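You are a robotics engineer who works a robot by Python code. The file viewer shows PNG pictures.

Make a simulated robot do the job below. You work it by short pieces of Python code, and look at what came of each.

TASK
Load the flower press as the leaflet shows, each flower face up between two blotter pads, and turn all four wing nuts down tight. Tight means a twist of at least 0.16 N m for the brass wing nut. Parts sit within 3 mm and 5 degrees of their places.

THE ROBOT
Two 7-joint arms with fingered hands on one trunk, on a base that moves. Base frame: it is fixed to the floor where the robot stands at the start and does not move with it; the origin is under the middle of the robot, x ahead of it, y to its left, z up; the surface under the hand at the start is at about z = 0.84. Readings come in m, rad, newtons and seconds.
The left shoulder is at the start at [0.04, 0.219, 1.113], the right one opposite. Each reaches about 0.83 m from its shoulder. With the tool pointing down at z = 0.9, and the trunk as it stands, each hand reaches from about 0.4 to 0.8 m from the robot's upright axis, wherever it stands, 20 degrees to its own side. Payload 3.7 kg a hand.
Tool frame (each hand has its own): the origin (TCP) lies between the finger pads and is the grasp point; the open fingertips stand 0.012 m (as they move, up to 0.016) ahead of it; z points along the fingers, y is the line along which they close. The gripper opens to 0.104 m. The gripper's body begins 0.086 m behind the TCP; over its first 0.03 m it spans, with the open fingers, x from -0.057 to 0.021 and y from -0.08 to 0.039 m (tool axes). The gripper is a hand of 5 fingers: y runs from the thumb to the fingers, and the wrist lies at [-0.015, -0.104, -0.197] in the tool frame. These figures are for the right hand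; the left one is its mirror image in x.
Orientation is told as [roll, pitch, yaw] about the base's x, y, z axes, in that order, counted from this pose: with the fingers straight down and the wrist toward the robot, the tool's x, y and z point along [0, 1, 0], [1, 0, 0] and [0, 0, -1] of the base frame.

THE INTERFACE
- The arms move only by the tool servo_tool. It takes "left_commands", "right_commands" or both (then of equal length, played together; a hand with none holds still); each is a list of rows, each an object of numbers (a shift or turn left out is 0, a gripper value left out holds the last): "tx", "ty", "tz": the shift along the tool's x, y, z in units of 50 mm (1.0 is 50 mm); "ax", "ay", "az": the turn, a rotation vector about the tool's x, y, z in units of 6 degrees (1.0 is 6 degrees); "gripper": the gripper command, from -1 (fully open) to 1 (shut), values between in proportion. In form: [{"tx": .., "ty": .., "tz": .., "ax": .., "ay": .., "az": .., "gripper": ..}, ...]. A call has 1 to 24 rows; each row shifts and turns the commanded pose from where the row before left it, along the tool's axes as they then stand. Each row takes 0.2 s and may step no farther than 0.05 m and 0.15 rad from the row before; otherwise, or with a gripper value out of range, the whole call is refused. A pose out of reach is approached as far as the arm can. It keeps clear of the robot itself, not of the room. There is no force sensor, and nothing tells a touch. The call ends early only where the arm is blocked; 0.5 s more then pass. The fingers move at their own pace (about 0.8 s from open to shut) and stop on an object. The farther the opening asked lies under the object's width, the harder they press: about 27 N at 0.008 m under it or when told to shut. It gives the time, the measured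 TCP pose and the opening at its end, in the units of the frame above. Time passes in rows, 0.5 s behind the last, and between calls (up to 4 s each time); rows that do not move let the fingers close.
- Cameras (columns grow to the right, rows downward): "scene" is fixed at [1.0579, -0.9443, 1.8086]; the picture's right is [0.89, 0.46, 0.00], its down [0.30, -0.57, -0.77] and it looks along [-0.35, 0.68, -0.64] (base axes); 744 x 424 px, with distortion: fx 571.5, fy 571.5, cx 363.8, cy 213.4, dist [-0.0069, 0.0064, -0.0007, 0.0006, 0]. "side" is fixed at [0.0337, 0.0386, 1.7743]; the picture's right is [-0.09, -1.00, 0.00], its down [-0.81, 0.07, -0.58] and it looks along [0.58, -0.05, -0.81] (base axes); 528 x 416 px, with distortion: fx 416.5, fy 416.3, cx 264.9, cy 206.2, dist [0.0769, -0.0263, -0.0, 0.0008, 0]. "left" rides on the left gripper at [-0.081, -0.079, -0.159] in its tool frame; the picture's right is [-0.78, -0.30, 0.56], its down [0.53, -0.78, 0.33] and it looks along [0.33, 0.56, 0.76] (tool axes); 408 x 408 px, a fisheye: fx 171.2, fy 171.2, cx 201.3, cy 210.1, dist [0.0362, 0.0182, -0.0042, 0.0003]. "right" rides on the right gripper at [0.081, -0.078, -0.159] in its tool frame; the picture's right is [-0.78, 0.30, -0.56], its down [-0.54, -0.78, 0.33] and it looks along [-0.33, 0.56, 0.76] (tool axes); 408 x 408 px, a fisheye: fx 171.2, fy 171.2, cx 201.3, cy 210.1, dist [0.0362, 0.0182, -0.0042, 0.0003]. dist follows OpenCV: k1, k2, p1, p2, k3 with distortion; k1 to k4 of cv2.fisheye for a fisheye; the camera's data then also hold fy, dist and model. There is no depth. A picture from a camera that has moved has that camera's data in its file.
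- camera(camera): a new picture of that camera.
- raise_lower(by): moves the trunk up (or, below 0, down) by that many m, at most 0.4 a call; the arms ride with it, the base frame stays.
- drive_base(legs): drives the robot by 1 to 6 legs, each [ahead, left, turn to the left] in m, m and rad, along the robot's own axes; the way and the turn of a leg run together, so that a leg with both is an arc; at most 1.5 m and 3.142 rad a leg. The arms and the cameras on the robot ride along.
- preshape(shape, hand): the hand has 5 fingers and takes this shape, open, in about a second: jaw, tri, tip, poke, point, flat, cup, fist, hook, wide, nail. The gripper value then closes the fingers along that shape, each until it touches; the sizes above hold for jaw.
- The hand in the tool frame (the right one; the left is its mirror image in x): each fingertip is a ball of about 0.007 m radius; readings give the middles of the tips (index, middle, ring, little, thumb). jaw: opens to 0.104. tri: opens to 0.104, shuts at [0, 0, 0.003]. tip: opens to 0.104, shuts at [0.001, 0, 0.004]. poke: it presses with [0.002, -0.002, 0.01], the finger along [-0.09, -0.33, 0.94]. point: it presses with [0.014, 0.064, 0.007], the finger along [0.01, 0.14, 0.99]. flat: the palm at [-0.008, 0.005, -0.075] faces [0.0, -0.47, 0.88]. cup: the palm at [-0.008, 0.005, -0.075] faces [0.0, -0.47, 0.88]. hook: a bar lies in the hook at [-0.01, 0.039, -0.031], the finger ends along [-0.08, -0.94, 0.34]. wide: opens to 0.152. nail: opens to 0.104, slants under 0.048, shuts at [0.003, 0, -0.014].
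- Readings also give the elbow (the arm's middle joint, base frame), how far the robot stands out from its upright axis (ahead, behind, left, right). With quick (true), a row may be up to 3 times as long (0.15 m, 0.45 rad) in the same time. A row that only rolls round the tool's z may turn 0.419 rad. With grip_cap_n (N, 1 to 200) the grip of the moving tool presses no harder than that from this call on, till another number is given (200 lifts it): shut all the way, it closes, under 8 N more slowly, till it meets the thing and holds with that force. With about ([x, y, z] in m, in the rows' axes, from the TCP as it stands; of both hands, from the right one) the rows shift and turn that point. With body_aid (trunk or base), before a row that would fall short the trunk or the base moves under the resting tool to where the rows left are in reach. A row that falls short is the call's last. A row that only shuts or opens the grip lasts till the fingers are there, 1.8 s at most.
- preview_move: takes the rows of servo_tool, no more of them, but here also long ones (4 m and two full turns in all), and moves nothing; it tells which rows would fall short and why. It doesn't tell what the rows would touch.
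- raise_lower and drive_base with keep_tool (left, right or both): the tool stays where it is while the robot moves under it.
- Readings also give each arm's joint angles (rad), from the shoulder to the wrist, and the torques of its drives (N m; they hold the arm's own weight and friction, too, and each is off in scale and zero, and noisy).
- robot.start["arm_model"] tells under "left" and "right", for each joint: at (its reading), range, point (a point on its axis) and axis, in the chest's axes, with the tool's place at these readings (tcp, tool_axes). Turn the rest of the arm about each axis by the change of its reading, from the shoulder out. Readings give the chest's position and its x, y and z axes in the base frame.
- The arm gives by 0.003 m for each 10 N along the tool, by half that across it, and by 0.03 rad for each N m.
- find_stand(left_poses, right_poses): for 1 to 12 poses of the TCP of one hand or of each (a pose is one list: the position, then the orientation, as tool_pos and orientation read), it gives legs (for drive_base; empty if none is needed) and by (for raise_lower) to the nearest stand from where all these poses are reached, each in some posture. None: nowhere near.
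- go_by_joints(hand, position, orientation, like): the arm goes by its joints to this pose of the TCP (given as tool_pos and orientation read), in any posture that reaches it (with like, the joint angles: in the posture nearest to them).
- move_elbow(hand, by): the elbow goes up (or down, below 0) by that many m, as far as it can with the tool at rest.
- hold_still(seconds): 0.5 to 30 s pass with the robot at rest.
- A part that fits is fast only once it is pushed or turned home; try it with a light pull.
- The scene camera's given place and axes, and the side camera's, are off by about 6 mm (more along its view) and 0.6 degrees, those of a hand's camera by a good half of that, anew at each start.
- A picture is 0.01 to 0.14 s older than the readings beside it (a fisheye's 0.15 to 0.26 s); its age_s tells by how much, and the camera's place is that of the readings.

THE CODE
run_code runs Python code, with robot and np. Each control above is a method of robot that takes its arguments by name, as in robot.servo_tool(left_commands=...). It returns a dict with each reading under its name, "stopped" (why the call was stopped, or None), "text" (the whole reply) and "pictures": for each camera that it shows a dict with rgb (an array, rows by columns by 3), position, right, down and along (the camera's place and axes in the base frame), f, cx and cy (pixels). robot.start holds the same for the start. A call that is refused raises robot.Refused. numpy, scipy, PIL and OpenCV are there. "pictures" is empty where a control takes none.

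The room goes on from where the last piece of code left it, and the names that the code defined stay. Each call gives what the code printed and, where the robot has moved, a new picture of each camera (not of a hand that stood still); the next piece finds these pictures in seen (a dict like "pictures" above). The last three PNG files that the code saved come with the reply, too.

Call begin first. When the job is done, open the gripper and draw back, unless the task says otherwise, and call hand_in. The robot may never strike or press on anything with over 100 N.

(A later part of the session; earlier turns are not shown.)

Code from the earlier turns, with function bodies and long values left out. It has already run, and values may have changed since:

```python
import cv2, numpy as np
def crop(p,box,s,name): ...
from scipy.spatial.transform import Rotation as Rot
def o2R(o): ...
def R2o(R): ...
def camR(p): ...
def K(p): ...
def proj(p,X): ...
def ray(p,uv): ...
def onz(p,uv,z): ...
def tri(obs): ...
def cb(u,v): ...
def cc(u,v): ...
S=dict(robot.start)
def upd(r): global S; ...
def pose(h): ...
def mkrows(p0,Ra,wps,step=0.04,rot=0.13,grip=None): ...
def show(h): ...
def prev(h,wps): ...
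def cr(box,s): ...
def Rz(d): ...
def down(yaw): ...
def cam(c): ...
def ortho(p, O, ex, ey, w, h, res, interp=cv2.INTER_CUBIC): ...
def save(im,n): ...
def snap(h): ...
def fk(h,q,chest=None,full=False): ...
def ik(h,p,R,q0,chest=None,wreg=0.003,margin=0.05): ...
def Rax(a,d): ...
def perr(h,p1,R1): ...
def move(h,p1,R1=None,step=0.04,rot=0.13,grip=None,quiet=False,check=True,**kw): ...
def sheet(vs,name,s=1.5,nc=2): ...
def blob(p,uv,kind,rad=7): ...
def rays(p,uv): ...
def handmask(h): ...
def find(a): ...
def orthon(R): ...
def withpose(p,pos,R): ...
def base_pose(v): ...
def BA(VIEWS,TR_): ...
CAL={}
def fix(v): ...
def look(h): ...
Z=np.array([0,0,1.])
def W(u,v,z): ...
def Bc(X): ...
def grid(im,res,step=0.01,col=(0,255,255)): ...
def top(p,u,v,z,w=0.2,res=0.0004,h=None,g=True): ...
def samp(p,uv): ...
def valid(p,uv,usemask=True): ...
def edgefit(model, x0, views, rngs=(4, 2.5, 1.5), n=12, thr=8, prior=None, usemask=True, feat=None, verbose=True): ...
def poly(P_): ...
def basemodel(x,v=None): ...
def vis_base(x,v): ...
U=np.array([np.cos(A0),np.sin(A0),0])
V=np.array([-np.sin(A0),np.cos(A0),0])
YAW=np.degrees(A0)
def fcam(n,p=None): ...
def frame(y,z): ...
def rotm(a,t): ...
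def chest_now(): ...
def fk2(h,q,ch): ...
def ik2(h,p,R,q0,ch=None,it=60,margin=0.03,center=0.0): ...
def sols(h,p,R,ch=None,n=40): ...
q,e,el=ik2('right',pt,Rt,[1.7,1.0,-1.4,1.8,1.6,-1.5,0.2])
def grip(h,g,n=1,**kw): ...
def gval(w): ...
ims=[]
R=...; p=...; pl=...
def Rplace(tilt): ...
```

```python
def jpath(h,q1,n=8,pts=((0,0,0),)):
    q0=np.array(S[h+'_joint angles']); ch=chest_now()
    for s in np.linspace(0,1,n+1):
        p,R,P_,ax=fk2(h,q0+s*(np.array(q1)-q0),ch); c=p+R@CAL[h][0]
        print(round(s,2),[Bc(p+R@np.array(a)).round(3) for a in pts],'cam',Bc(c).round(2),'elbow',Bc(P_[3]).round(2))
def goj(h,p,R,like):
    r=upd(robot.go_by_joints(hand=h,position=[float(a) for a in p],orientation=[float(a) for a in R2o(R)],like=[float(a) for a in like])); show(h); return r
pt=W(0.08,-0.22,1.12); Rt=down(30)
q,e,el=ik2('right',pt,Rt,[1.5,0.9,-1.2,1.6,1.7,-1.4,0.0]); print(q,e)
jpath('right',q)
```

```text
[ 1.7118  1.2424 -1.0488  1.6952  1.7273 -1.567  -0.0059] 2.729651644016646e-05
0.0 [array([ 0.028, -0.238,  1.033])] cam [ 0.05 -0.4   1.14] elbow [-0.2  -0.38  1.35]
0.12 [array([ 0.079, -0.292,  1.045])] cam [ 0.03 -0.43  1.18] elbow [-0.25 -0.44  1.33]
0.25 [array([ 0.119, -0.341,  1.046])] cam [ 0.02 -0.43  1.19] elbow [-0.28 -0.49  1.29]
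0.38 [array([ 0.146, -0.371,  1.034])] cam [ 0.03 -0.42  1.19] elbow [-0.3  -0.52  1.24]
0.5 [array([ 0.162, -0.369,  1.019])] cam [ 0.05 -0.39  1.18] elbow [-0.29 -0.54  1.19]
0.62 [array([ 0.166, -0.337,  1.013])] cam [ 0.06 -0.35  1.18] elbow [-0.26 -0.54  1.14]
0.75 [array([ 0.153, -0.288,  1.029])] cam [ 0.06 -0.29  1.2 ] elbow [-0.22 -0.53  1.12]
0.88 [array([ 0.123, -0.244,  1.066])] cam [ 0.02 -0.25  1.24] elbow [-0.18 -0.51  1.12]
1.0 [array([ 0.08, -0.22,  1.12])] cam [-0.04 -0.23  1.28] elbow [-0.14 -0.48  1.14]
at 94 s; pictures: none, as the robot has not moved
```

```python
goj('right',pt,Rt,q)
d=0.12*V
r=upd(robot.drive_base(legs=[[float(d[0]),float(d[1]),0.0]])); print(S['robot x, y, heading'],S['chest position']); show('right'); show('left')
RG=frame(V,-Z)
def flipR(s): return Rax(V-Z,180*s)@RG
print(np.round(flipR(1)-Rplace(0),3).max(), flipR(0.5)[:,0], flipR(-0.5)[:,0])
for sg in(1,-1):
  q=np.array([1.74,0.39,-1.65,1.09,2.06,-1.07,-0.59])
  for p_,R_ in [(W(.106,.118,.99),RG),(W(.106,.118,1.06),RG),(W(.106,.24,1.07),RG),(W(.1,-0.03,1.12),RG)]+[(W(.1,-0.03,1.12)+s*(W(0.02,-0.07,1.03)-W(.1,-0.03,1.12)),flipR(sg*s)) for s in(.25,.5,.75,1)]+[(W(0,-.067,.895),Rplace(10))]:
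    q,e,el=ik2('right',p_,R_,q); print(sg,q.round(2),round(e,4),Bc(el).round(2))
```

```text
right pos [ 0.4528 -0.3489  1.1199] ori [0.001 0.004 0.523] open 0.0145 q [1.679, 1.227, -0.998, 1.695, 1.712, -1.59, 0.003] t 98.3
[0.0373, 0.1158, -0.003] [0.0442, 0.1119, 1.1118]
right pos [ 0.4956 -0.2376  1.1202] ori [0.001 0.003 0.522] open 0.0145 q [1.677, 1.229, -0.997, 1.696, 1.712, -1.588, 0.005] t 100.2
left pos [0.452  0.2275 1.1603] ori [ 0.002  0.002 -0.183] open 0.1038 q [2.122, 0.724, -1.339, 1.974, -1.527, 1.653, -2.039] t 100.2
-0.0 [0.246  0.6629 0.7071] [-0.246  -0.6629 -0.7071]
1 [ 1.77  0.74 -1.65  1.38  2.08 -1.12 -0.65] 0.0 [-0.05 -0.22  1.16]
1 [ 1.88  0.7  -1.61  1.29  2.13 -1.25 -0.62] 0.0001 [-0.06 -0.21  1.19]
1 [ 1.87  0.33 -1.61  0.97  2.12 -1.23 -0.58] 0.0 [-0.05 -0.1   1.2 ]
1 [ 2.01  0.98 -1.57  1.3   2.19 -1.54 -0.76] 0.0 [-0.1  -0.29  1.2 ]
1 [ 1.98  1.03 -1.67  1.26  2.31 -1.54 -0.14] 0.0 [-0.1  -0.31  1.18]
1 [ 1.96  1.19 -1.77  1.38  2.42 -1.46  0.51] 0.0 [-0.13 -0.34  1.16]
1 [ 1.98  1.42 -1.87  1.62  2.46 -1.31  1.22] 0.0 [-0.18 -0.39  1.13]
1 [ 2.    1.65 -1.9   1.9   2.36 -1.17  2.05] 0.0001 [-0.24 -0.42  1.1 ]
1 [ 1.84  1.63 -2.1   1.98  2.15 -0.92  1.98] 0.0 [-0.24 -0.42  1.1 ]
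-1 [ 1.77  0.74 -1.65  1.38  2.08 -1.12 -0.65] 0.0 [-0.05 -0.22  1.16]
-1 [ 1.88  0.7  -1.61  1.29  2.13 -1.25 -0.62] 0.0001 [-0.06 -0.21  1.19]
-1 [ 1.87  0.33 -1.61  0.97  2.12 -1.23 -0.58] 0.0 [-0.05 -0.1   1.2 ]
-1 [ 2.01  0.98 -1.57  1.3   2.19 -1.54 -0.76] 0.0 [-0.1  -0.29  1.2 ]
-1 [ 1.95  1.2  -1.48  1.69  2.1  -1.38 -1.37] 0.0 [-0.14 -0.35  1.16]
-1 [ 1.83  1.45 -1.43  1.96  2.12 -1.21 -2.18] 0.0001 [-0.19 -0.39  1.13]
-1 [ 2.92  1.75 -2.54  2.1   2.05 -1.23 -2.97] 0.0216 [-0.24 -0.41  1.07]
-1 [-0.28  2.48 -0.5   1.9   0.56  1.04 -2.27] 0.0 [-0.2  -0.28  1.34]
-1 [-0.56  2.36 -0.39  1.98  0.55  0.67 -2.45] 0.0 [-0.15 -0.29  1.29]
at 100 s; pictures: scene, right, left, side
```

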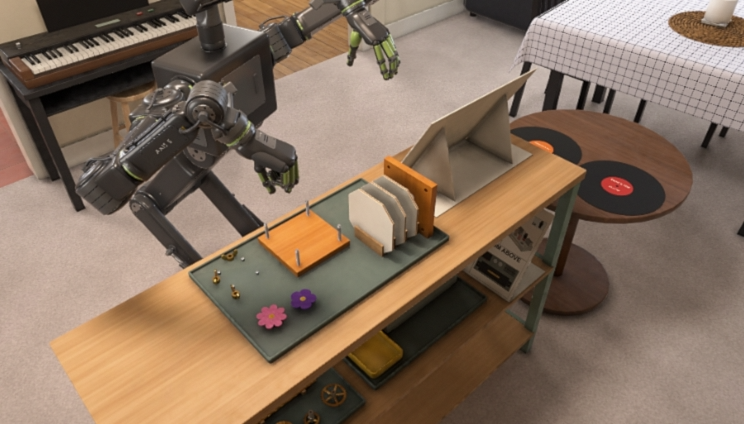

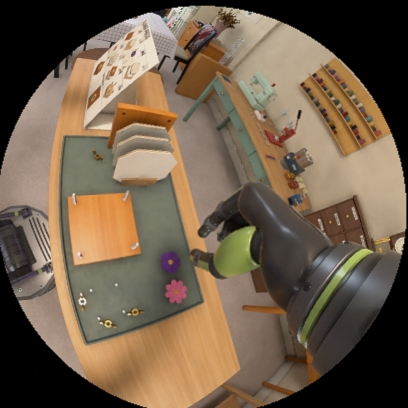

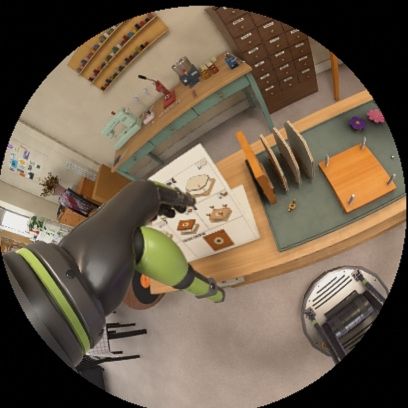

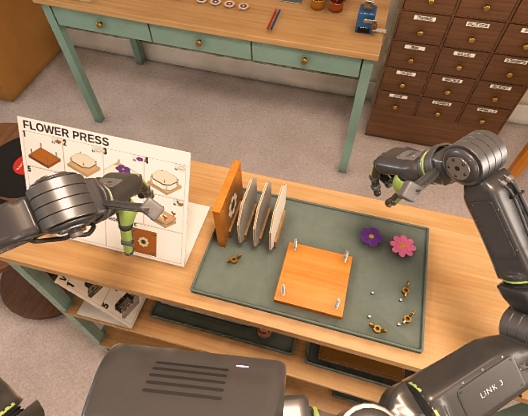

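```python
def path(h,wps,step=0.04,rot=0.13,grip=None,check=True,quiet=False,**kw):
    p0,Ra=pose(h); rows=mkrows(p0,Ra,wps,step,rot,grip); out=[]
    # chunks are re-planned from the measured pose
    while wps:
        p0,Ra=pose(h); k=1
        while k<len(wps) and len(mkrows(p0,Ra,wps[:k+1],step,rot))<=24: k+=1
        rows=mkrows(p0,Ra,wps[:k],step,rot,grip)
        if len(rows)>24: move(h,*wps[0],step=step,rot=rot,grip=grip,quiet=True,**kw)
        else:
            r=upd(robot.servo_tool(**{h+'_commands':rows},**kw))
            if r.get('stopped') or 'short' in r['text']:
                print('!!',[l for l in r['text'].split('\n') if 'short' in l or 'block' in l])
            e=perr(h,*wps[k-1])
            if check and (e[0]>0.008 or e[1]>0.04): show(h); raise RuntimeError('not reached %s'%(e,))
        wps=wps[k:]
    if not quiet: show(h)
def flipwps(pa,pb,s0=0,s1=1,n=12): return [(pa+(pb-pa)*i/n,flipR(s0+(s1-s0)*i/n)) for i in range(1,n+1)]
move('left',W(-0.12,0.28,1.16),down(YAW+10),quiet=True)
move('right',W(0.1,-0.03,1.12),RG)
pr=look('right')
edgefit(vis_base,[0,0,0.8678,0,0.0791,0.0792],[pr],prior=[.01,.01,1e-5,.05,1e-5,1e-5])
path('right',flipwps(W(0.1,-0.03,1.12),W(0.02,-0.07,1.03)),rot=0.135)
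move('right',W(0.07,-0.22,0.94),Rplace(0))
pr=look('right')
def vpin(p,X,fov_m,n=600):
    d=np.array(X)-p['position']; d/=np.linalg.norm(d); ex=np.cross(d,Z); ex/=np.linalg.norm(ex); ey=np.cross(ex,d)
    return ortho(p,X,ex,ey,fov_m,fov_m,fov_m/n)
save(np.hstack([vpin(pr,W(0.148,-0.155,0.86),0.16),vpin(pr,W(0.03,-0.2,0.86),0.16)]),'a.png')
```

```text
right pos [ 0.5361 -0.1799  1.121 ] ori [0.003 0.    1.212] open 0.0145 q [1.653, 0.909, -0.962, 1.312, 1.904, -1.749, -0.641] t 103.3
fit [-0.0003  0.0003  0.8678 -0.001   0.0791  0.0792] n 42 mad 0.02
right pos [ 0.4497 -0.1889  1.0296] ori [ 1.625  1.566 -0.295] open 0.0145 q [1.204, 1.649, -1.155, 1.908, 2.423, -1.114, 1.998] t 108.5
right pos [ 0.4417 -0.3466  0.9381] ori [2.848 1.567 0.927] open 0.0145 q [1.07, 1.613, -1.321, 1.33, 2.601, -1.379, 1.412] t 109.9
at 110 s; pictures: scene, right, left, side, a.png
```

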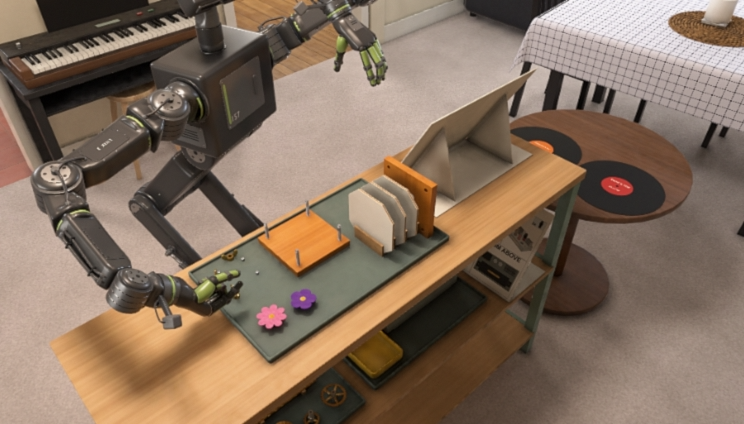

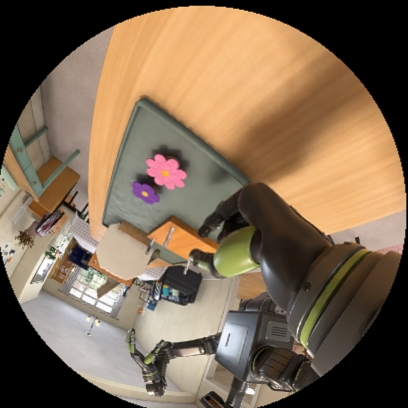

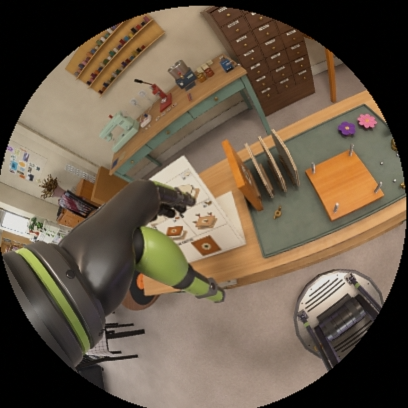

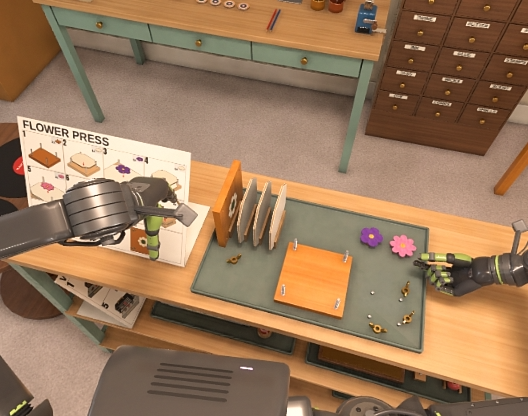

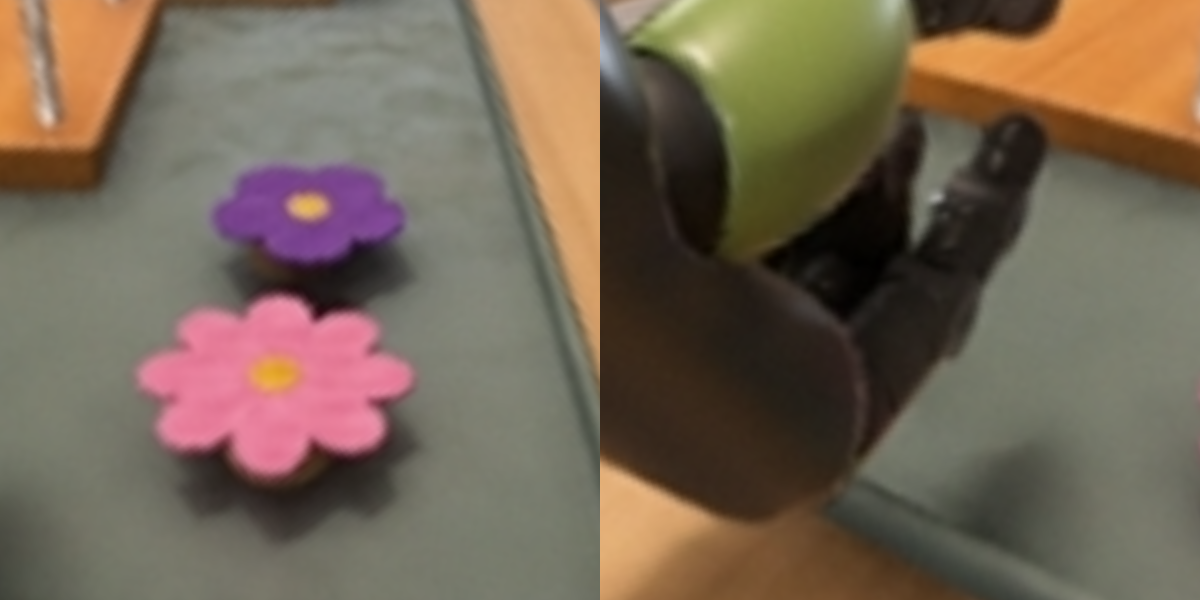

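```python
move('right',W(0.02,-0.07,1.03),Rplace(0),quiet=True)
path('right',flipwps(W(0.02,-0.07,1.03),W(0.1,-0.03,1.10),1,0),rot=0.135)
def RGt(t): return Rax(U,t)@RG      # lean toward the thumb side
print(RGt(8)[:,2]@V)
move('right',W(0.1075,0.10,1.07),RGt(8),quiet=True)
move('right',W(0.1075,0.117,1.022),RGt(8))
move('left',W(-0.10,0.22,1.05),down(YAW))
pl=look('left'); pr=look('right')
def tipsW(h):
    p,R=pose(h); return p+np.array(S[h+'_fingertips'])@R.T
print(Bc(tipsW('right'))[[0,4]])
def mark(im,O,ex,ey,res,X,p=None,col=(255,0,0),r=0.007):
    H,Wd=im.shape[:2]; im=im.copy(); n=np.cross(ex,ey)
    for x in np.atleast_2d(X):
        k=1
        if p is not None:
            d=x-p['position']; k=((np.array(O)-p['position'])@n)/(d@n); x=p['position']+d*k
        cv2.circle(im,(int(round(Wd/2+(x-O)@ex/res)),int(round(H/2-(x-O)@ey/res))),max(1,int(r*k/res)),col,1)
    return im
O=W(0.1075,0.13,1.0)
save(np.hstack([mark(grid(ortho(p,O,-V,Z,0.16,0.16,0.0003),0.0003),O,-V,Z,0.0003,tipsW('right')[[0,4]],p) for p in(pl,)]+[vpin(pr,W(0.1075,0.12,1.005),0.12,533)]),'a.png')
```

```text
right pos [ 0.5358 -0.1796  1.1015] ori [0.003 0.004 1.212] open 0.0145 q [1.543, 0.916, -0.862, 1.365, 1.852, -1.749, -0.634] t 117.3
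0.13917310096006544
right pos [ 0.5964 -0.0442  1.021 ] ori [-0.001 -0.138  1.214] open 0.0145 q [1.344, 0.7, -0.895, 1.408, 1.723, -1.391, -0.567] t 120.0
left pos [0.435  0.1237 1.0498] ori [-0.001 -0.004 -0.347] open 0.1038 q [1.929, 0.501, -1.454, 2.143, -1.782, 1.475, -1.803] t 121.4
[[0.1086 0.1326 1.0191]
 [0.1092 0.1016 1.0163]]
at 121 s; pictures: scene, right, left, side, a.png
```

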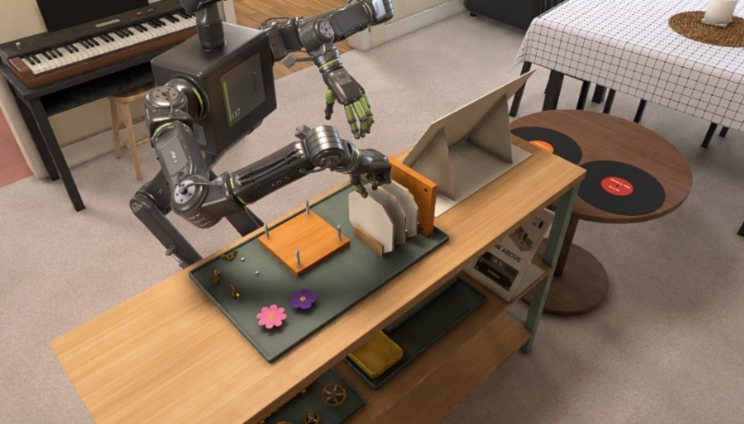

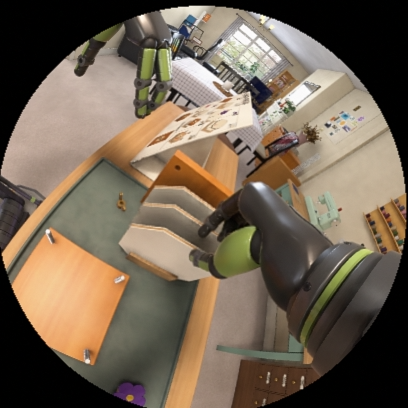

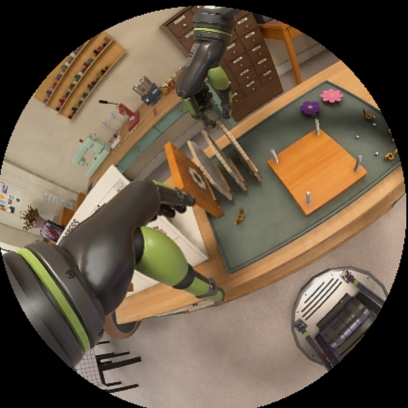

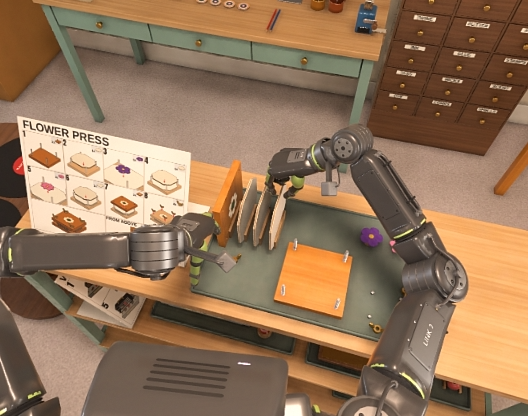

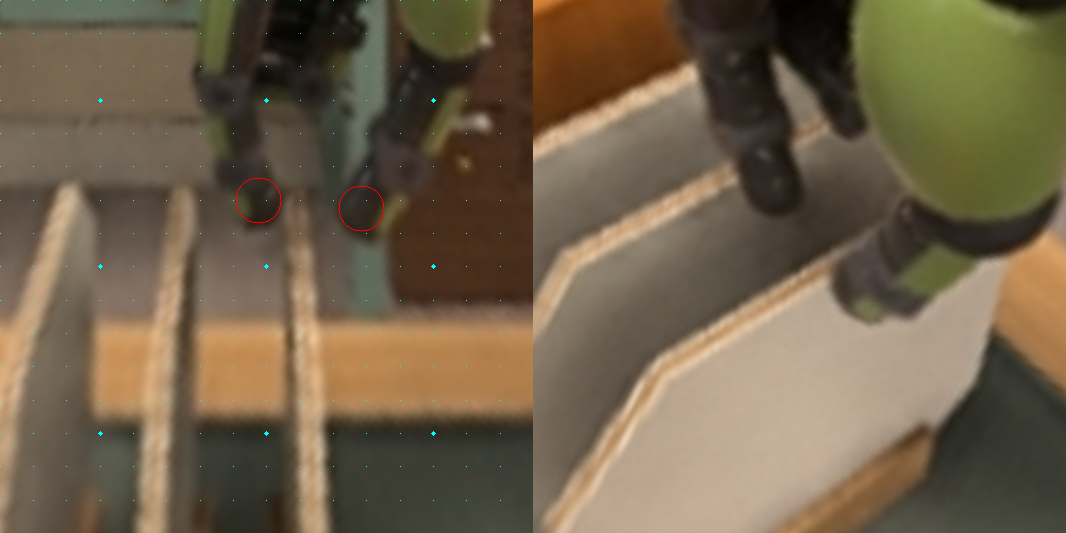

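```python
move('right',W(0.1075,0.1178,0.9935),RGt(6),step=0.01)
pl=look('left'); O=W(0.1075,0.13,1.0)
im1=mark(grid(ortho(pl,O,-V,Z,0.16,0.16,0.0003),0.0003),O,-V,Z,0.0003,tipsW('right')[[0,4]],pl)
move('right',W(0.1075,0.1186,0.9935),RGt(1),step=0.01,grip=gval(0.011))
grip('right',1,grip_cap_n=15); show('right'); print(S['right_fingertips'])
pl=look('left'); pr=look('right')
im2=mark(grid(ortho(pl,O,-V,Z,0.16,0.16,0.0003),0.0003),O,-V,Z,0.0003,tipsW('right')[[0,4]],pl)
save(np.hstack([im1,im2,vpin(pr,W(0.1075,0.12,1.0),0.12,533)]),'a.png')
```

```text
right pos [ 0.5959 -0.0438  0.9927] ori [-0.001 -0.111  1.217] open 0.0145 q [1.299, 0.703, -0.913, 1.431, 1.693, -1.368, -0.572] t 122.3
right pos [ 0.5928 -0.041   0.9922] ori [ 0.    -0.018  1.21 ] open 0.0127 q [1.351, 0.667, -0.956, 1.41, 1.648, -1.431, -0.527] t 123.7
right pos [ 0.5932 -0.0424  0.9939] ori [ 0.    -0.018  1.208] open 0.0037 q [1.351, 0.667, -0.956, 1.408, 1.648, -1.431, -0.525] t 125.5
[[0.0061, 0.007, 0.0034], [-0.0094, -0.003, -0.0563], [-0.0248, -0.0068, -0.0634], [-0.0355, -0.0068, -0.0693], [0.0012, -0.0075, 0.0017]]
at 126 s; pictures: scene, right, side, a.png
```

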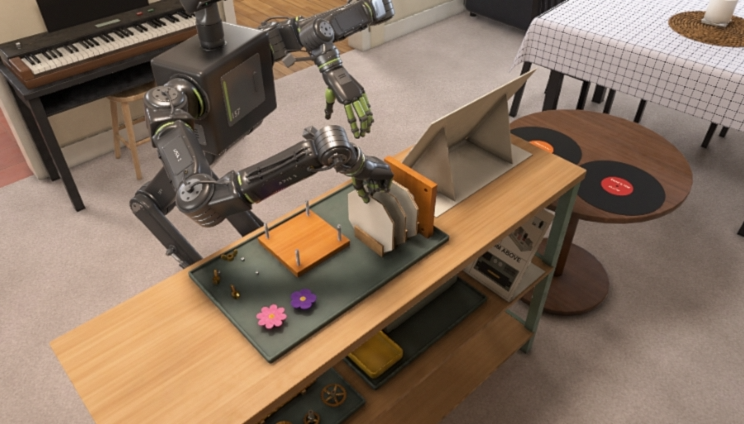

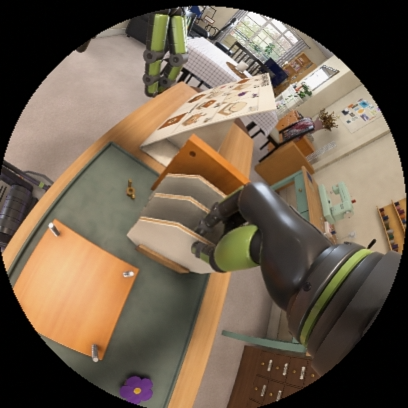

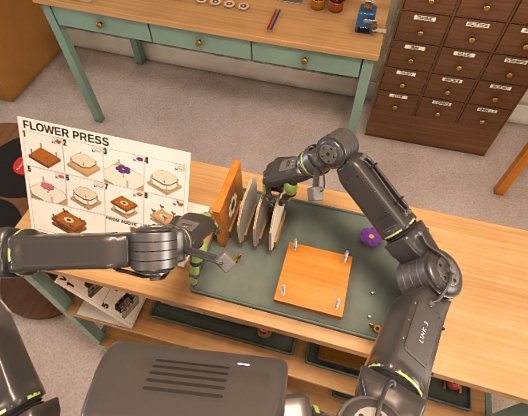

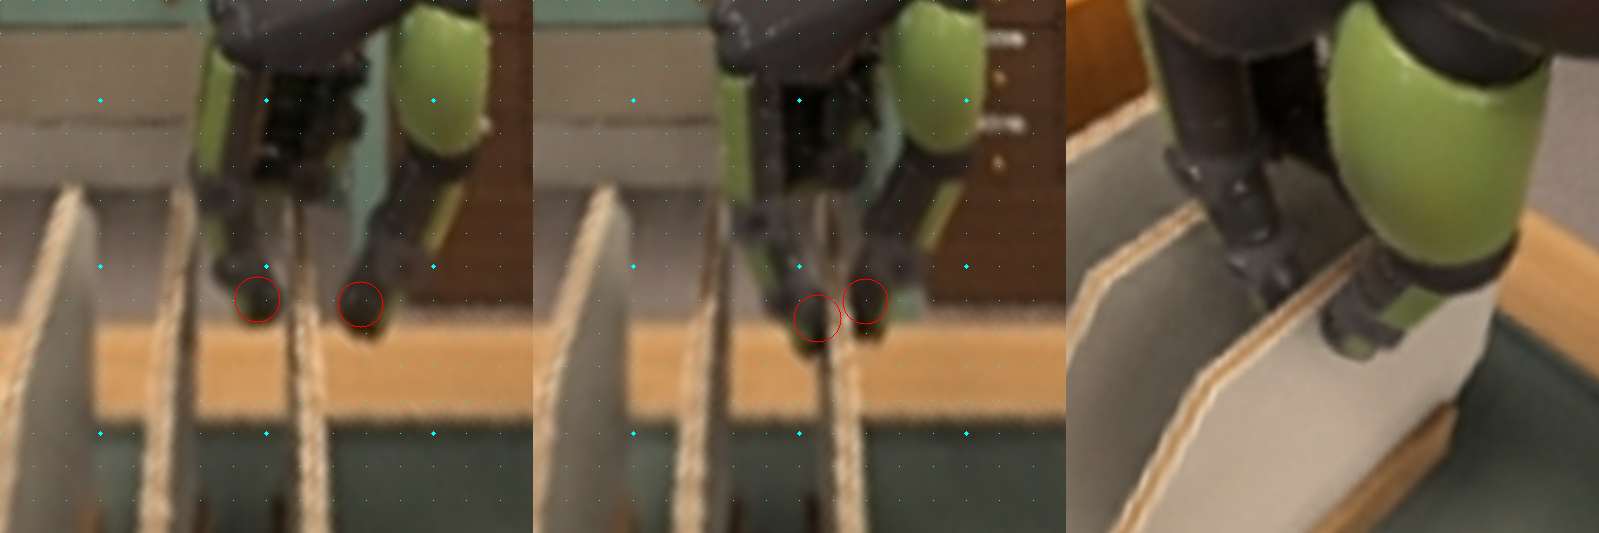

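```python
def rel(h,d,step=0.01,**kw):
    p,R=pose(h); rows=mkrows(p,R,[(p+np.array(d),R)],step)
    r=upd(robot.servo_tool(**{h+'_commands':rows},**kw)); return r
ims=[]
for dz in(0.018,0.026):
    rel('right',[0,0,dz],0.006); show('right'); print(np.array(S['right_fingertips'])[[0,4]])
    pl=look('left'); ims.append(vpin(pl,W(0.1075,0.13,0.97),0.24,600))
save(np.hstack(ims),'a.png')
```

```text
right pos [ 0.5927 -0.0413  1.012 ] ori [ 0.001 -0.02   1.209] open 0.0029 q [1.386, 0.656, -0.946, 1.396, 1.656, -1.463, -0.513] t 126.6
[[ 0.0061  0.007   0.0034]
 [ 0.0024 -0.0074  0.004 ]]
right pos [ 0.5937 -0.0433  1.0384] ori [ 0.001 -0.017  1.21 ] open 0.0031 q [1.438, 0.637, -0.932, 1.358, 1.67, -1.513, -0.508] t 128.2
[[ 0.0038  0.0086  0.0037]
 [ 0.0024 -0.006   0.0016]]
at 128 s; pictures: scene, right, side, a.png
```

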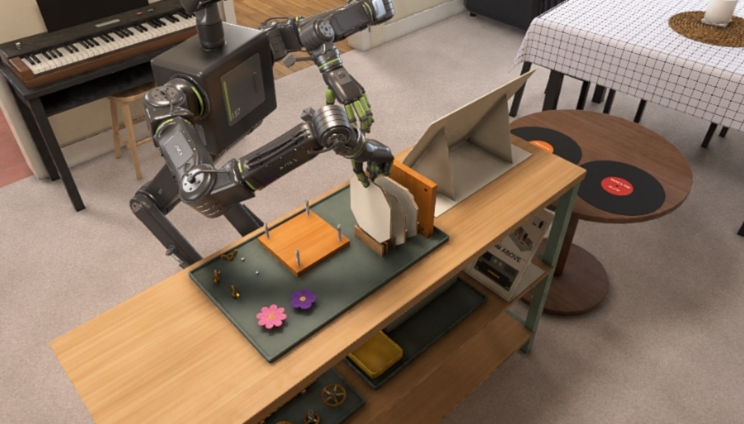

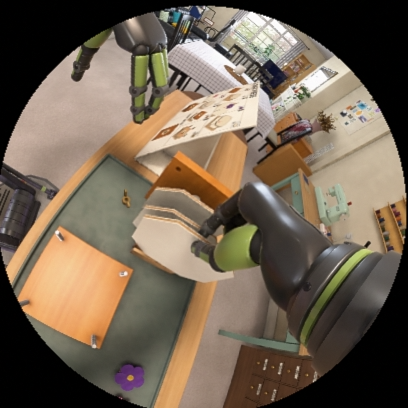

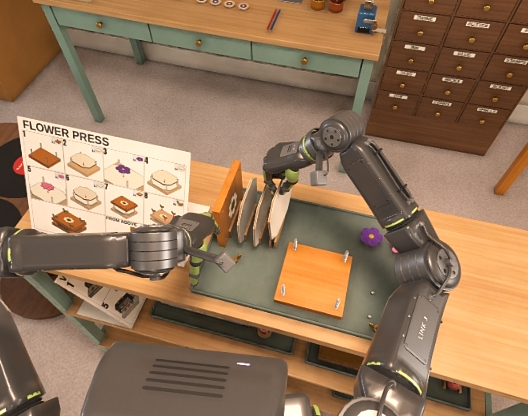

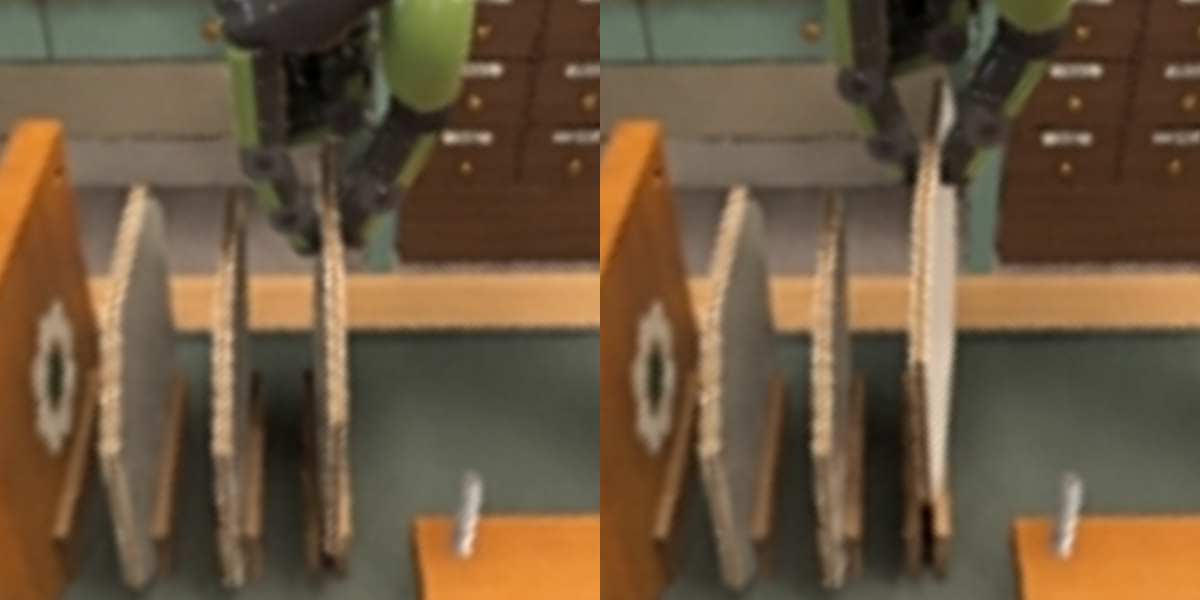

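```python
move('right',W(0.1075,0.09,1.07),RG,step=0.015,quiet=True)
move('right',W(0.09,-0.04,1.10),RG,step=0.025)
pr0=look('right')
path('right',flipwps(W(0.09,-0.04,1.10),W(0.02,-0.08,1.03),0,1,24),rot=0.135)
print(np.array(S['right_fingertips'])[[0,4]])
pr=look('right'); pl=look('left')
save(np.hstack([cv2.resize(p['rgb'],None,fx=1.5,fy=1.5,interpolation=cv2.INTER_CUBIC) for p in(pr0,pr)]),'a.png')
```

```text
right pos [ 0.5233 -0.1858  1.1012] ori [ 0.    -0.001  1.217] open 0.002 q [1.511, 0.963, -0.833, 1.429, 1.874, -1.747, -0.62] t 131.0
right pos [ 0.4434 -0.1978  1.0282] ori [2.707 1.568 0.781] open 0.0024 q [1.115, 1.684, -1.087, 1.908, 2.457, -1.115, 1.962] t 136.3
[[ 0.002   0.0068  0.0042]
 [-0.0002 -0.0072  0.0031]]
at 136 s; pictures: scene, right, side, a.png
```

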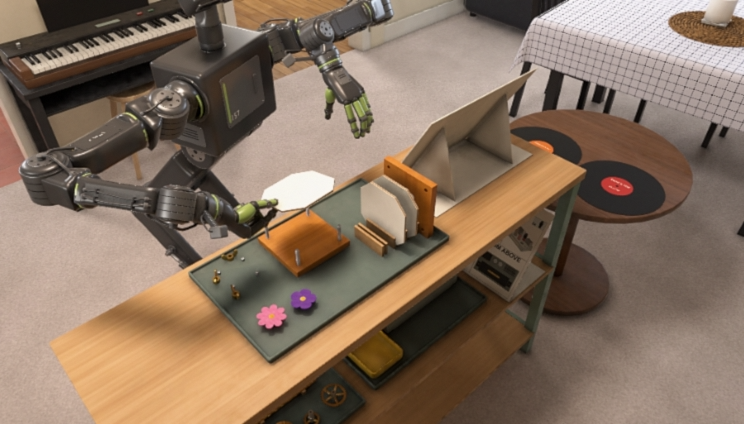

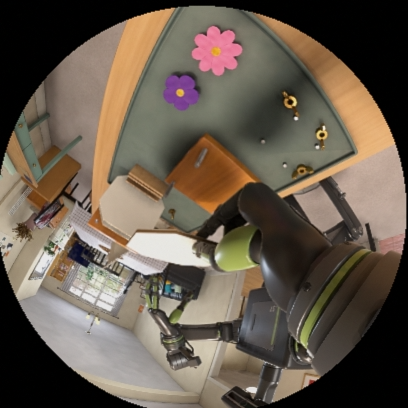

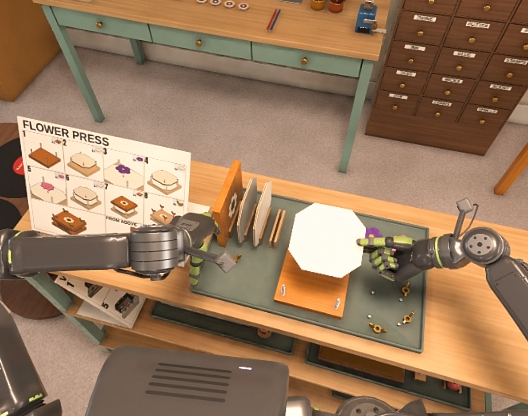

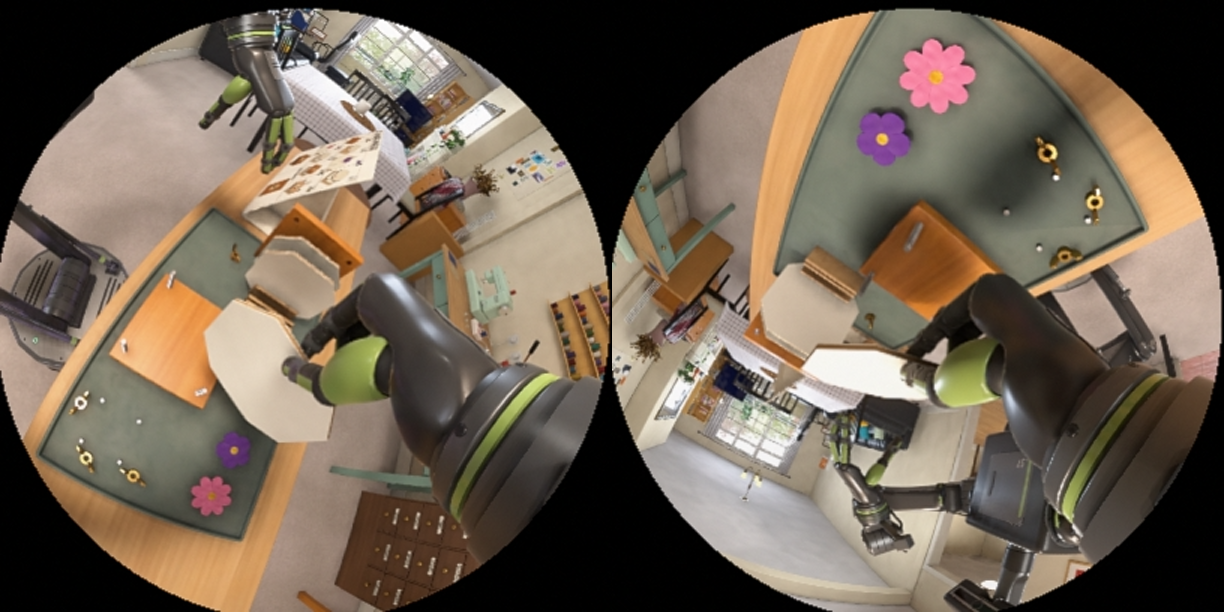

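```python
PA,PC,PT=0.0725,0.0395,0.006
def octa(a=PA,c=PC): return np.array([[a,c],[a,-c],[c,-a],[-c,-a],[-a,-c],[-a,c],[-c,a],[c,a]])
BW=np.c_[U,V,Z]
def pose6(x): return W(*x[:3]),BW@Rot.from_euler('xyz',x[3:6]).as_matrix()
def plate(x,outline,th):
    c,R=pose6(x); return c+np.c_[outline,np.full(len(outline),th/2)]@R.T, c+np.c_[outline,np.full(len(outline),-th/2)]@R.T
def silmodel(x0,outline,th,mode='sil'):
    # silhouette: lower edge where the side face is seen, else the upper edge
    T0,B0=plate(x0,outline,th); c0,R0_=pose6(x0); n=len(outline)
    def m(x,v):
        T,B=plate(x,outline,th); out=[]
        for i in range(n):
            j=(i+1)%n; nr=np.cross(R0_[:,2],T0[j]-T0[i]); nr*=np.sign(nr@(T0[i]-c0))
            facing=(v['position']-T0[i])@nr>0
            if mode=='top' or not facing: out.append((T[i],T[j]))
            elif mode=='sil': out.append((B[i],B[j]))
        return out
    return m
def overlay(p,X,fov,polys,n=500):
    X=np.array(X); d=X-p['position']; d/=np.linalg.norm(d); ex=np.cross(d,Z) if abs(d[2])<0.97 else -V-d*(-V@d); ex/=np.linalg.norm(ex); ey=np.cross(ex,d); res=fov/n
    im=ortho(p,X,ex,ey,fov,fov,res).copy()
    for P_,col in polys:
        D=P_-p['position']; Q=p['position']+D*(((X-p['position'])@d)/(D@d))[:,None]-X
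        q=np.c_[n/2+Q@ex/res,n/2-Q@ey/res]
        cv2.polylines(im,[np.round(q*16).astype(np.int32)],True,col,1,cv2.LINE_AA,4)
    return im
def allcams(hs=('left','right')):
    return [look(h) for h in hs]+[fcam('side'),fcam('scene')]
cs=allcams()
x0=np.array([0.02,-0.014,1.028,0,0,0])
T,B=plate(x0,octa(),PT)
ims=[overlay(p,W(*x0[:3]),0.22,[(T,(255,0,0))]) for p in cs]
save(np.vstack([np.hstack(ims[:2]),np.hstack(ims[2:])]),'a.png')
```

```text
at 136 s; pictures: a.png
```

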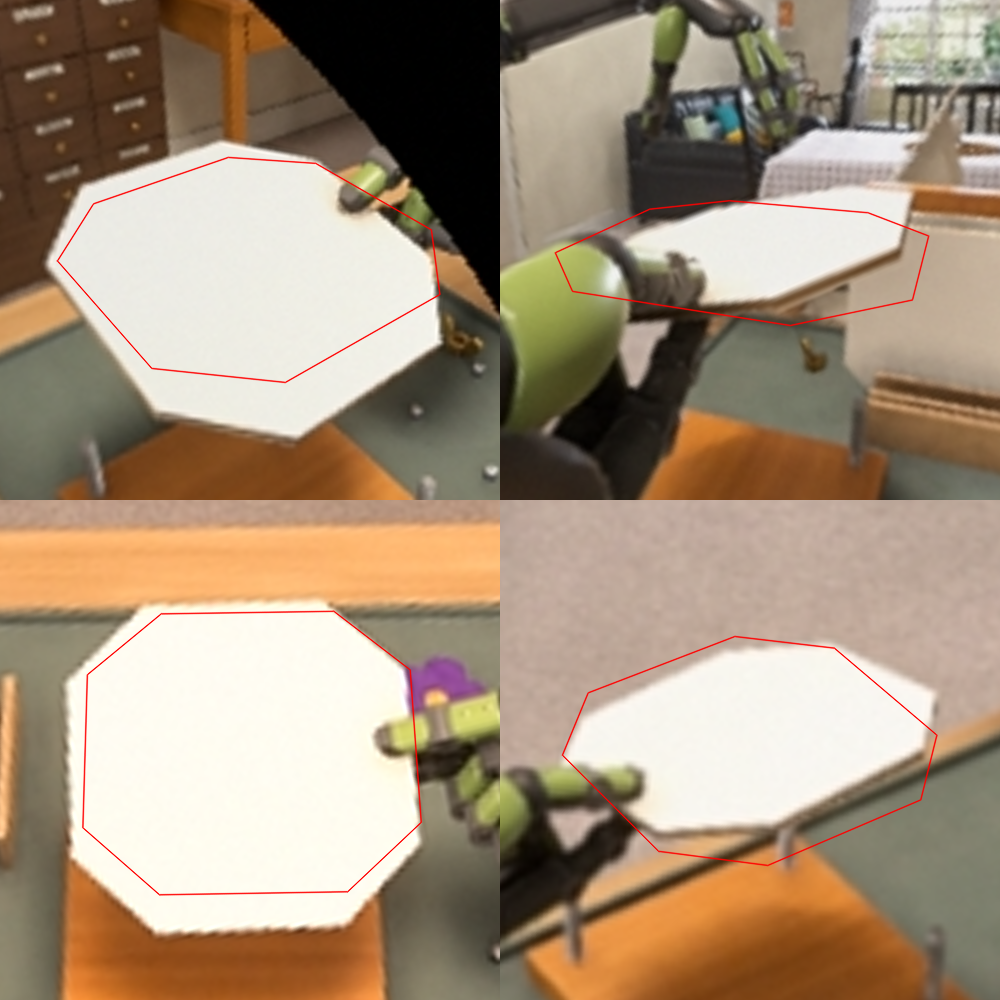

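```python
white=lambda c:np.clip(c[...,2:3],110,255)
def fitpad(x0,cs,rngs=(10,7,5,3,2,1.5),prior=None,show_=True,name='a.png',size=False,feat=white,usemask=False):
    def m(x,v): return poly(plate(x,octa(*x[6:8]) if size else octa(PA,PC),PT)[0])
    x=edgefit(m,x0,cs,rngs=rngs,feat=feat,thr=12,usemask=usemask,prior=prior)
    print('pad centre',x[:3],'rot deg',np.degrees(x[3:6]).round(1))
    if show_:
        T,B=plate(x,octa(*x[6:8]) if size else octa(PA,PC),PT)
        ims=[overlay(p,W(*x[:3]),0.22,[(T,(255,0,0))],400 if len(cs)>2 else 600) for p in cs]
        save(np.hstack(ims),name)
    return x
xp=fitpad([0.02,-0.012,1.028,0,-0.25,0,PA,PC],cs,size=True)
```

```text
fit [ 0.012  -0.0087  1.0276  0.037  -0.2258  0.0366  0.0747  0.0397] n 340 mad 0.25
pad centre [ 0.012  -0.0087  1.0276] rot deg [  2.1 -12.9   2.1]
at 136 s; pictures: a.png
```

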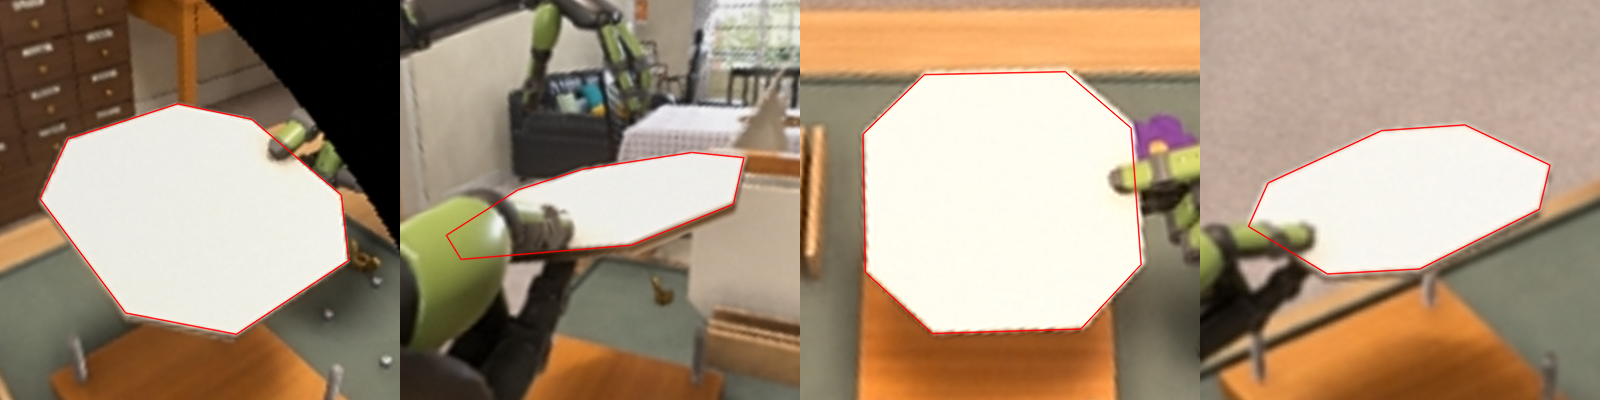

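```python
PA,PC=0.0742,0.0395
ZB=0.8678
def inhand(x,p,R):
    c,Rp=pose6(x); return R.T@(c-p),R.T@Rp
def tool_for(x,IH):
    c,Rp=pose6(x); R=Rp@IH[1].T; return c-R@IH[0],R
def pad_from(p,R,IH):
    c=p+R@IH[0]; Rp=R@IH[1]; return np.r_[Bc(c),Rot.from_matrix(BW.T@Rp).as_euler('xyz')]
def padgoal(zs,tilt,lift=0,a=None,th=PT):
    a=a or PA; t=np.radians(tilt)
    return np.array([0,a-a*np.cos(t)+th/2*np.sin(t),zs+a*np.sin(t)+th/2*np.cos(t)+lift,-t,0,0])
IH=inhand(xp,cs[1]['tp'],cs[1]['tR']); print(IH)
xg=padgoal(ZB,10.5,0.06); pt,Rt=tool_for(xg,IH); print(Bc(pt))
move('right',pt,Rt,step=0.015,rot=0.06)
upd(robot.preshape(shape='poke',hand='left')); print(S['left_fingertips'])
move('left',W(-0.05,0.12,1.07),down(YAW),quiet=True)
move('left',W(-0.01,0.085,1.02),down(YAW))
cs=allcams(); xp=fitpad(pad_from(cs[1]['tp'],cs[1]['tR'],IH),cs,rngs=(5,3,2,1.5),usemask=True); print('goal',xg)
```

```text
(array([-0.0073,  0.0012,  0.07  ]), array([[ 0.9742, -0.0456, -0.2211],
       [-0.2227, -0.0336, -0.9743],
       [ 0.037 ,  0.9984, -0.0429]]))
[ 0.0048 -0.0668  0.9596]
right pos [ 0.4354 -0.1801  0.9616] ori [-0.752  1.258 -2.746] open 0.0024 q [1.047, 1.595, -1.068, 1.962, 2.215, -1.187, 2.327] t 137.9
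[[-0.0022, 0.0052, 0.0039], [0.0086, -0.0035, -0.0448], [0.0253, -0.0055, -0.0515], [0.039, -0.0079, -0.0555], [-0.0118, 0.0, -0.0381]]
left pos [ 0.4712 -0.0344  1.0201] ori [ 0.    -0.002 -0.357] open 0.0 q [1.899, 0.002, -1.553, 1.653, -1.873, 1.396, -1.784] t 141.7
fit [ 0.0037  0.002   0.9452 -0.2311  0.1162 -0.0637] n 320 mad 0.2
pad centre [0.0037 0.002  0.9452] rot deg [-13.2   6.7  -3.6]
goal [ 0.      0.0018  0.9443 -0.1833  0.      0.    ]
at 142 s; pictures: scene, right, left, side, a.png
```

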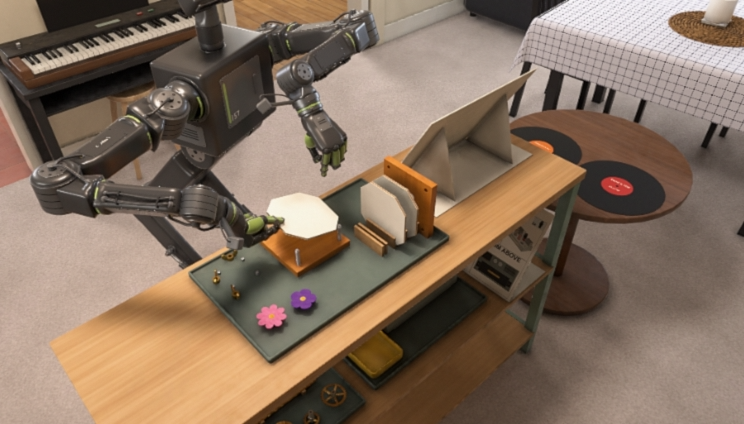

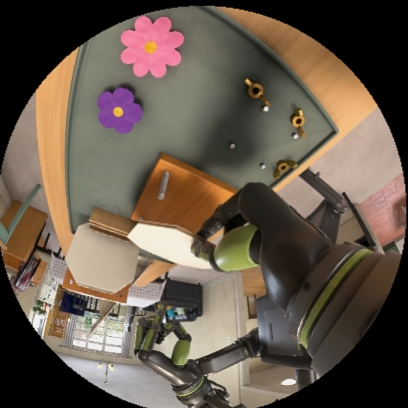

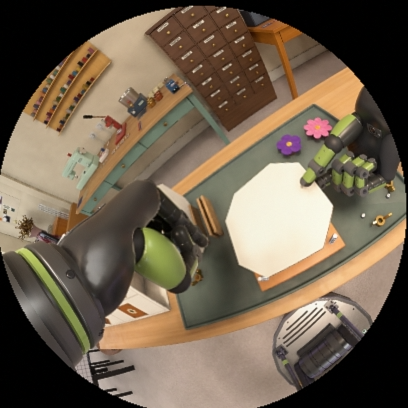

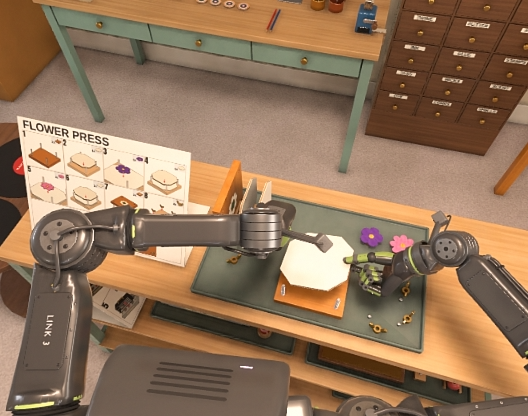

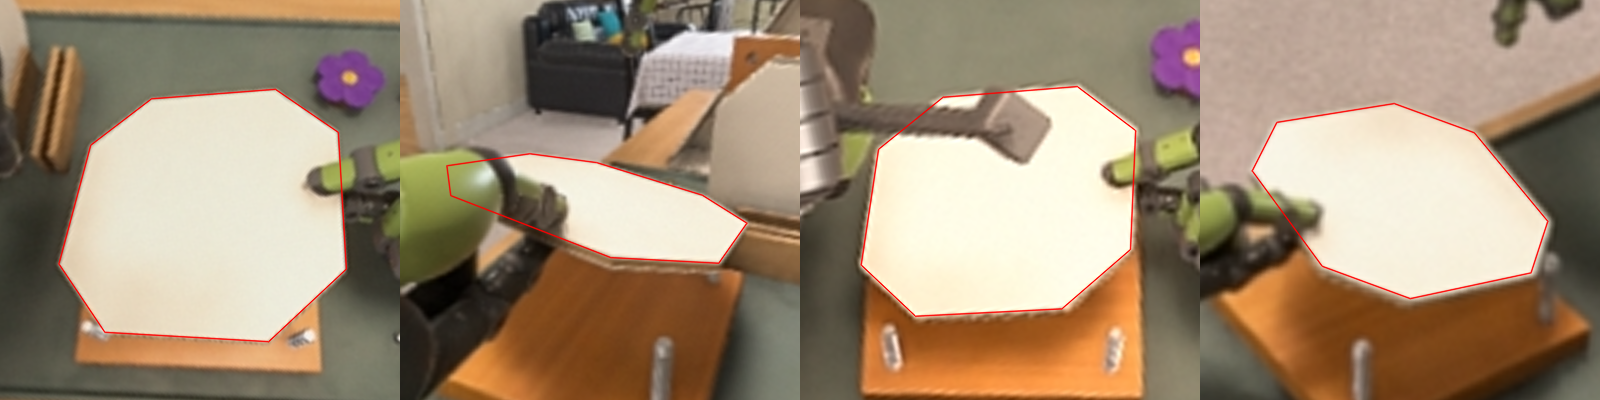

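```python
def servo_obj(h,x,xg,step=0.01,rot=0.04,gain=1.0):
    # move the held thing from its measured pose x to xg
    p,R=pose(h); c,Rp=pose6(x); cg,Rg=pose6(xg); dR=Rg@Rp.T
    if gain!=1: dR=Rot.from_rotvec(gain*Rot.from_matrix(dR).as_rotvec()).as_matrix(); cg=c+gain*(cg-c)
    return move(h,cg+dR@(p-c),dR@R,step=step,rot=rot,quiet=True)
def fitpad2(x0,show_=False,rngs=(5,3,2,1.5),hs=('left','right')):
    global cs
    cs=allcams(hs)
    def m(x,v): return poly(plate(x,octa(PA,PC),PT)[0])
    x=edgefit(m,x0,cs,rngs=rngs,feat=white,thr=12,usemask=True,verbose=False)
    print('pad',(x[:3]*1000).round(1),np.degrees(x[3:6]).round(1))
    if show_: save(np.hstack([overlay(p,W(*x[:3]),0.22,[(plate(x,octa(PA,PC),PT)[0],(255,0,0))],400) for p in cs]),'a.png')
    return x
for lift in(0.055,0.055):
    xg=padgoal(ZB,10.5,lift); servo_obj('right',xp,xg); upd(robot.hold_still(seconds=1)); xp=fitpad2(xg)
upd(robot.hold_still(seconds=5)); xp=fitpad2(xp,True); print(xg, np.array(S['right_fingertips'])[[0,4]]); show('right')
```

```text
pad [  0.6   2.4 938.2] [-10.8  -0.8   0.5]
pad [  0.3   1.9 939.2] [-10.6  -0.4  -0. ]
pad [  0.3   2.  939.2] [-10.6  -0.4  -0. ]
[ 0.      0.0018  0.9393 -0.1833  0.      0.    ] [[ 0.0017  0.0062  0.0041]
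 [ 0.0012 -0.0071  0.0028]]
right pos [ 0.4332 -0.1797  0.9522] ori [-0.545  1.36  -2.489] open 0.0024 q [1.016, 1.63, -1.103, 1.986, 2.234, -1.082, 2.159] t 151.1
at 151 s; pictures: scene, right, side, a.png
```

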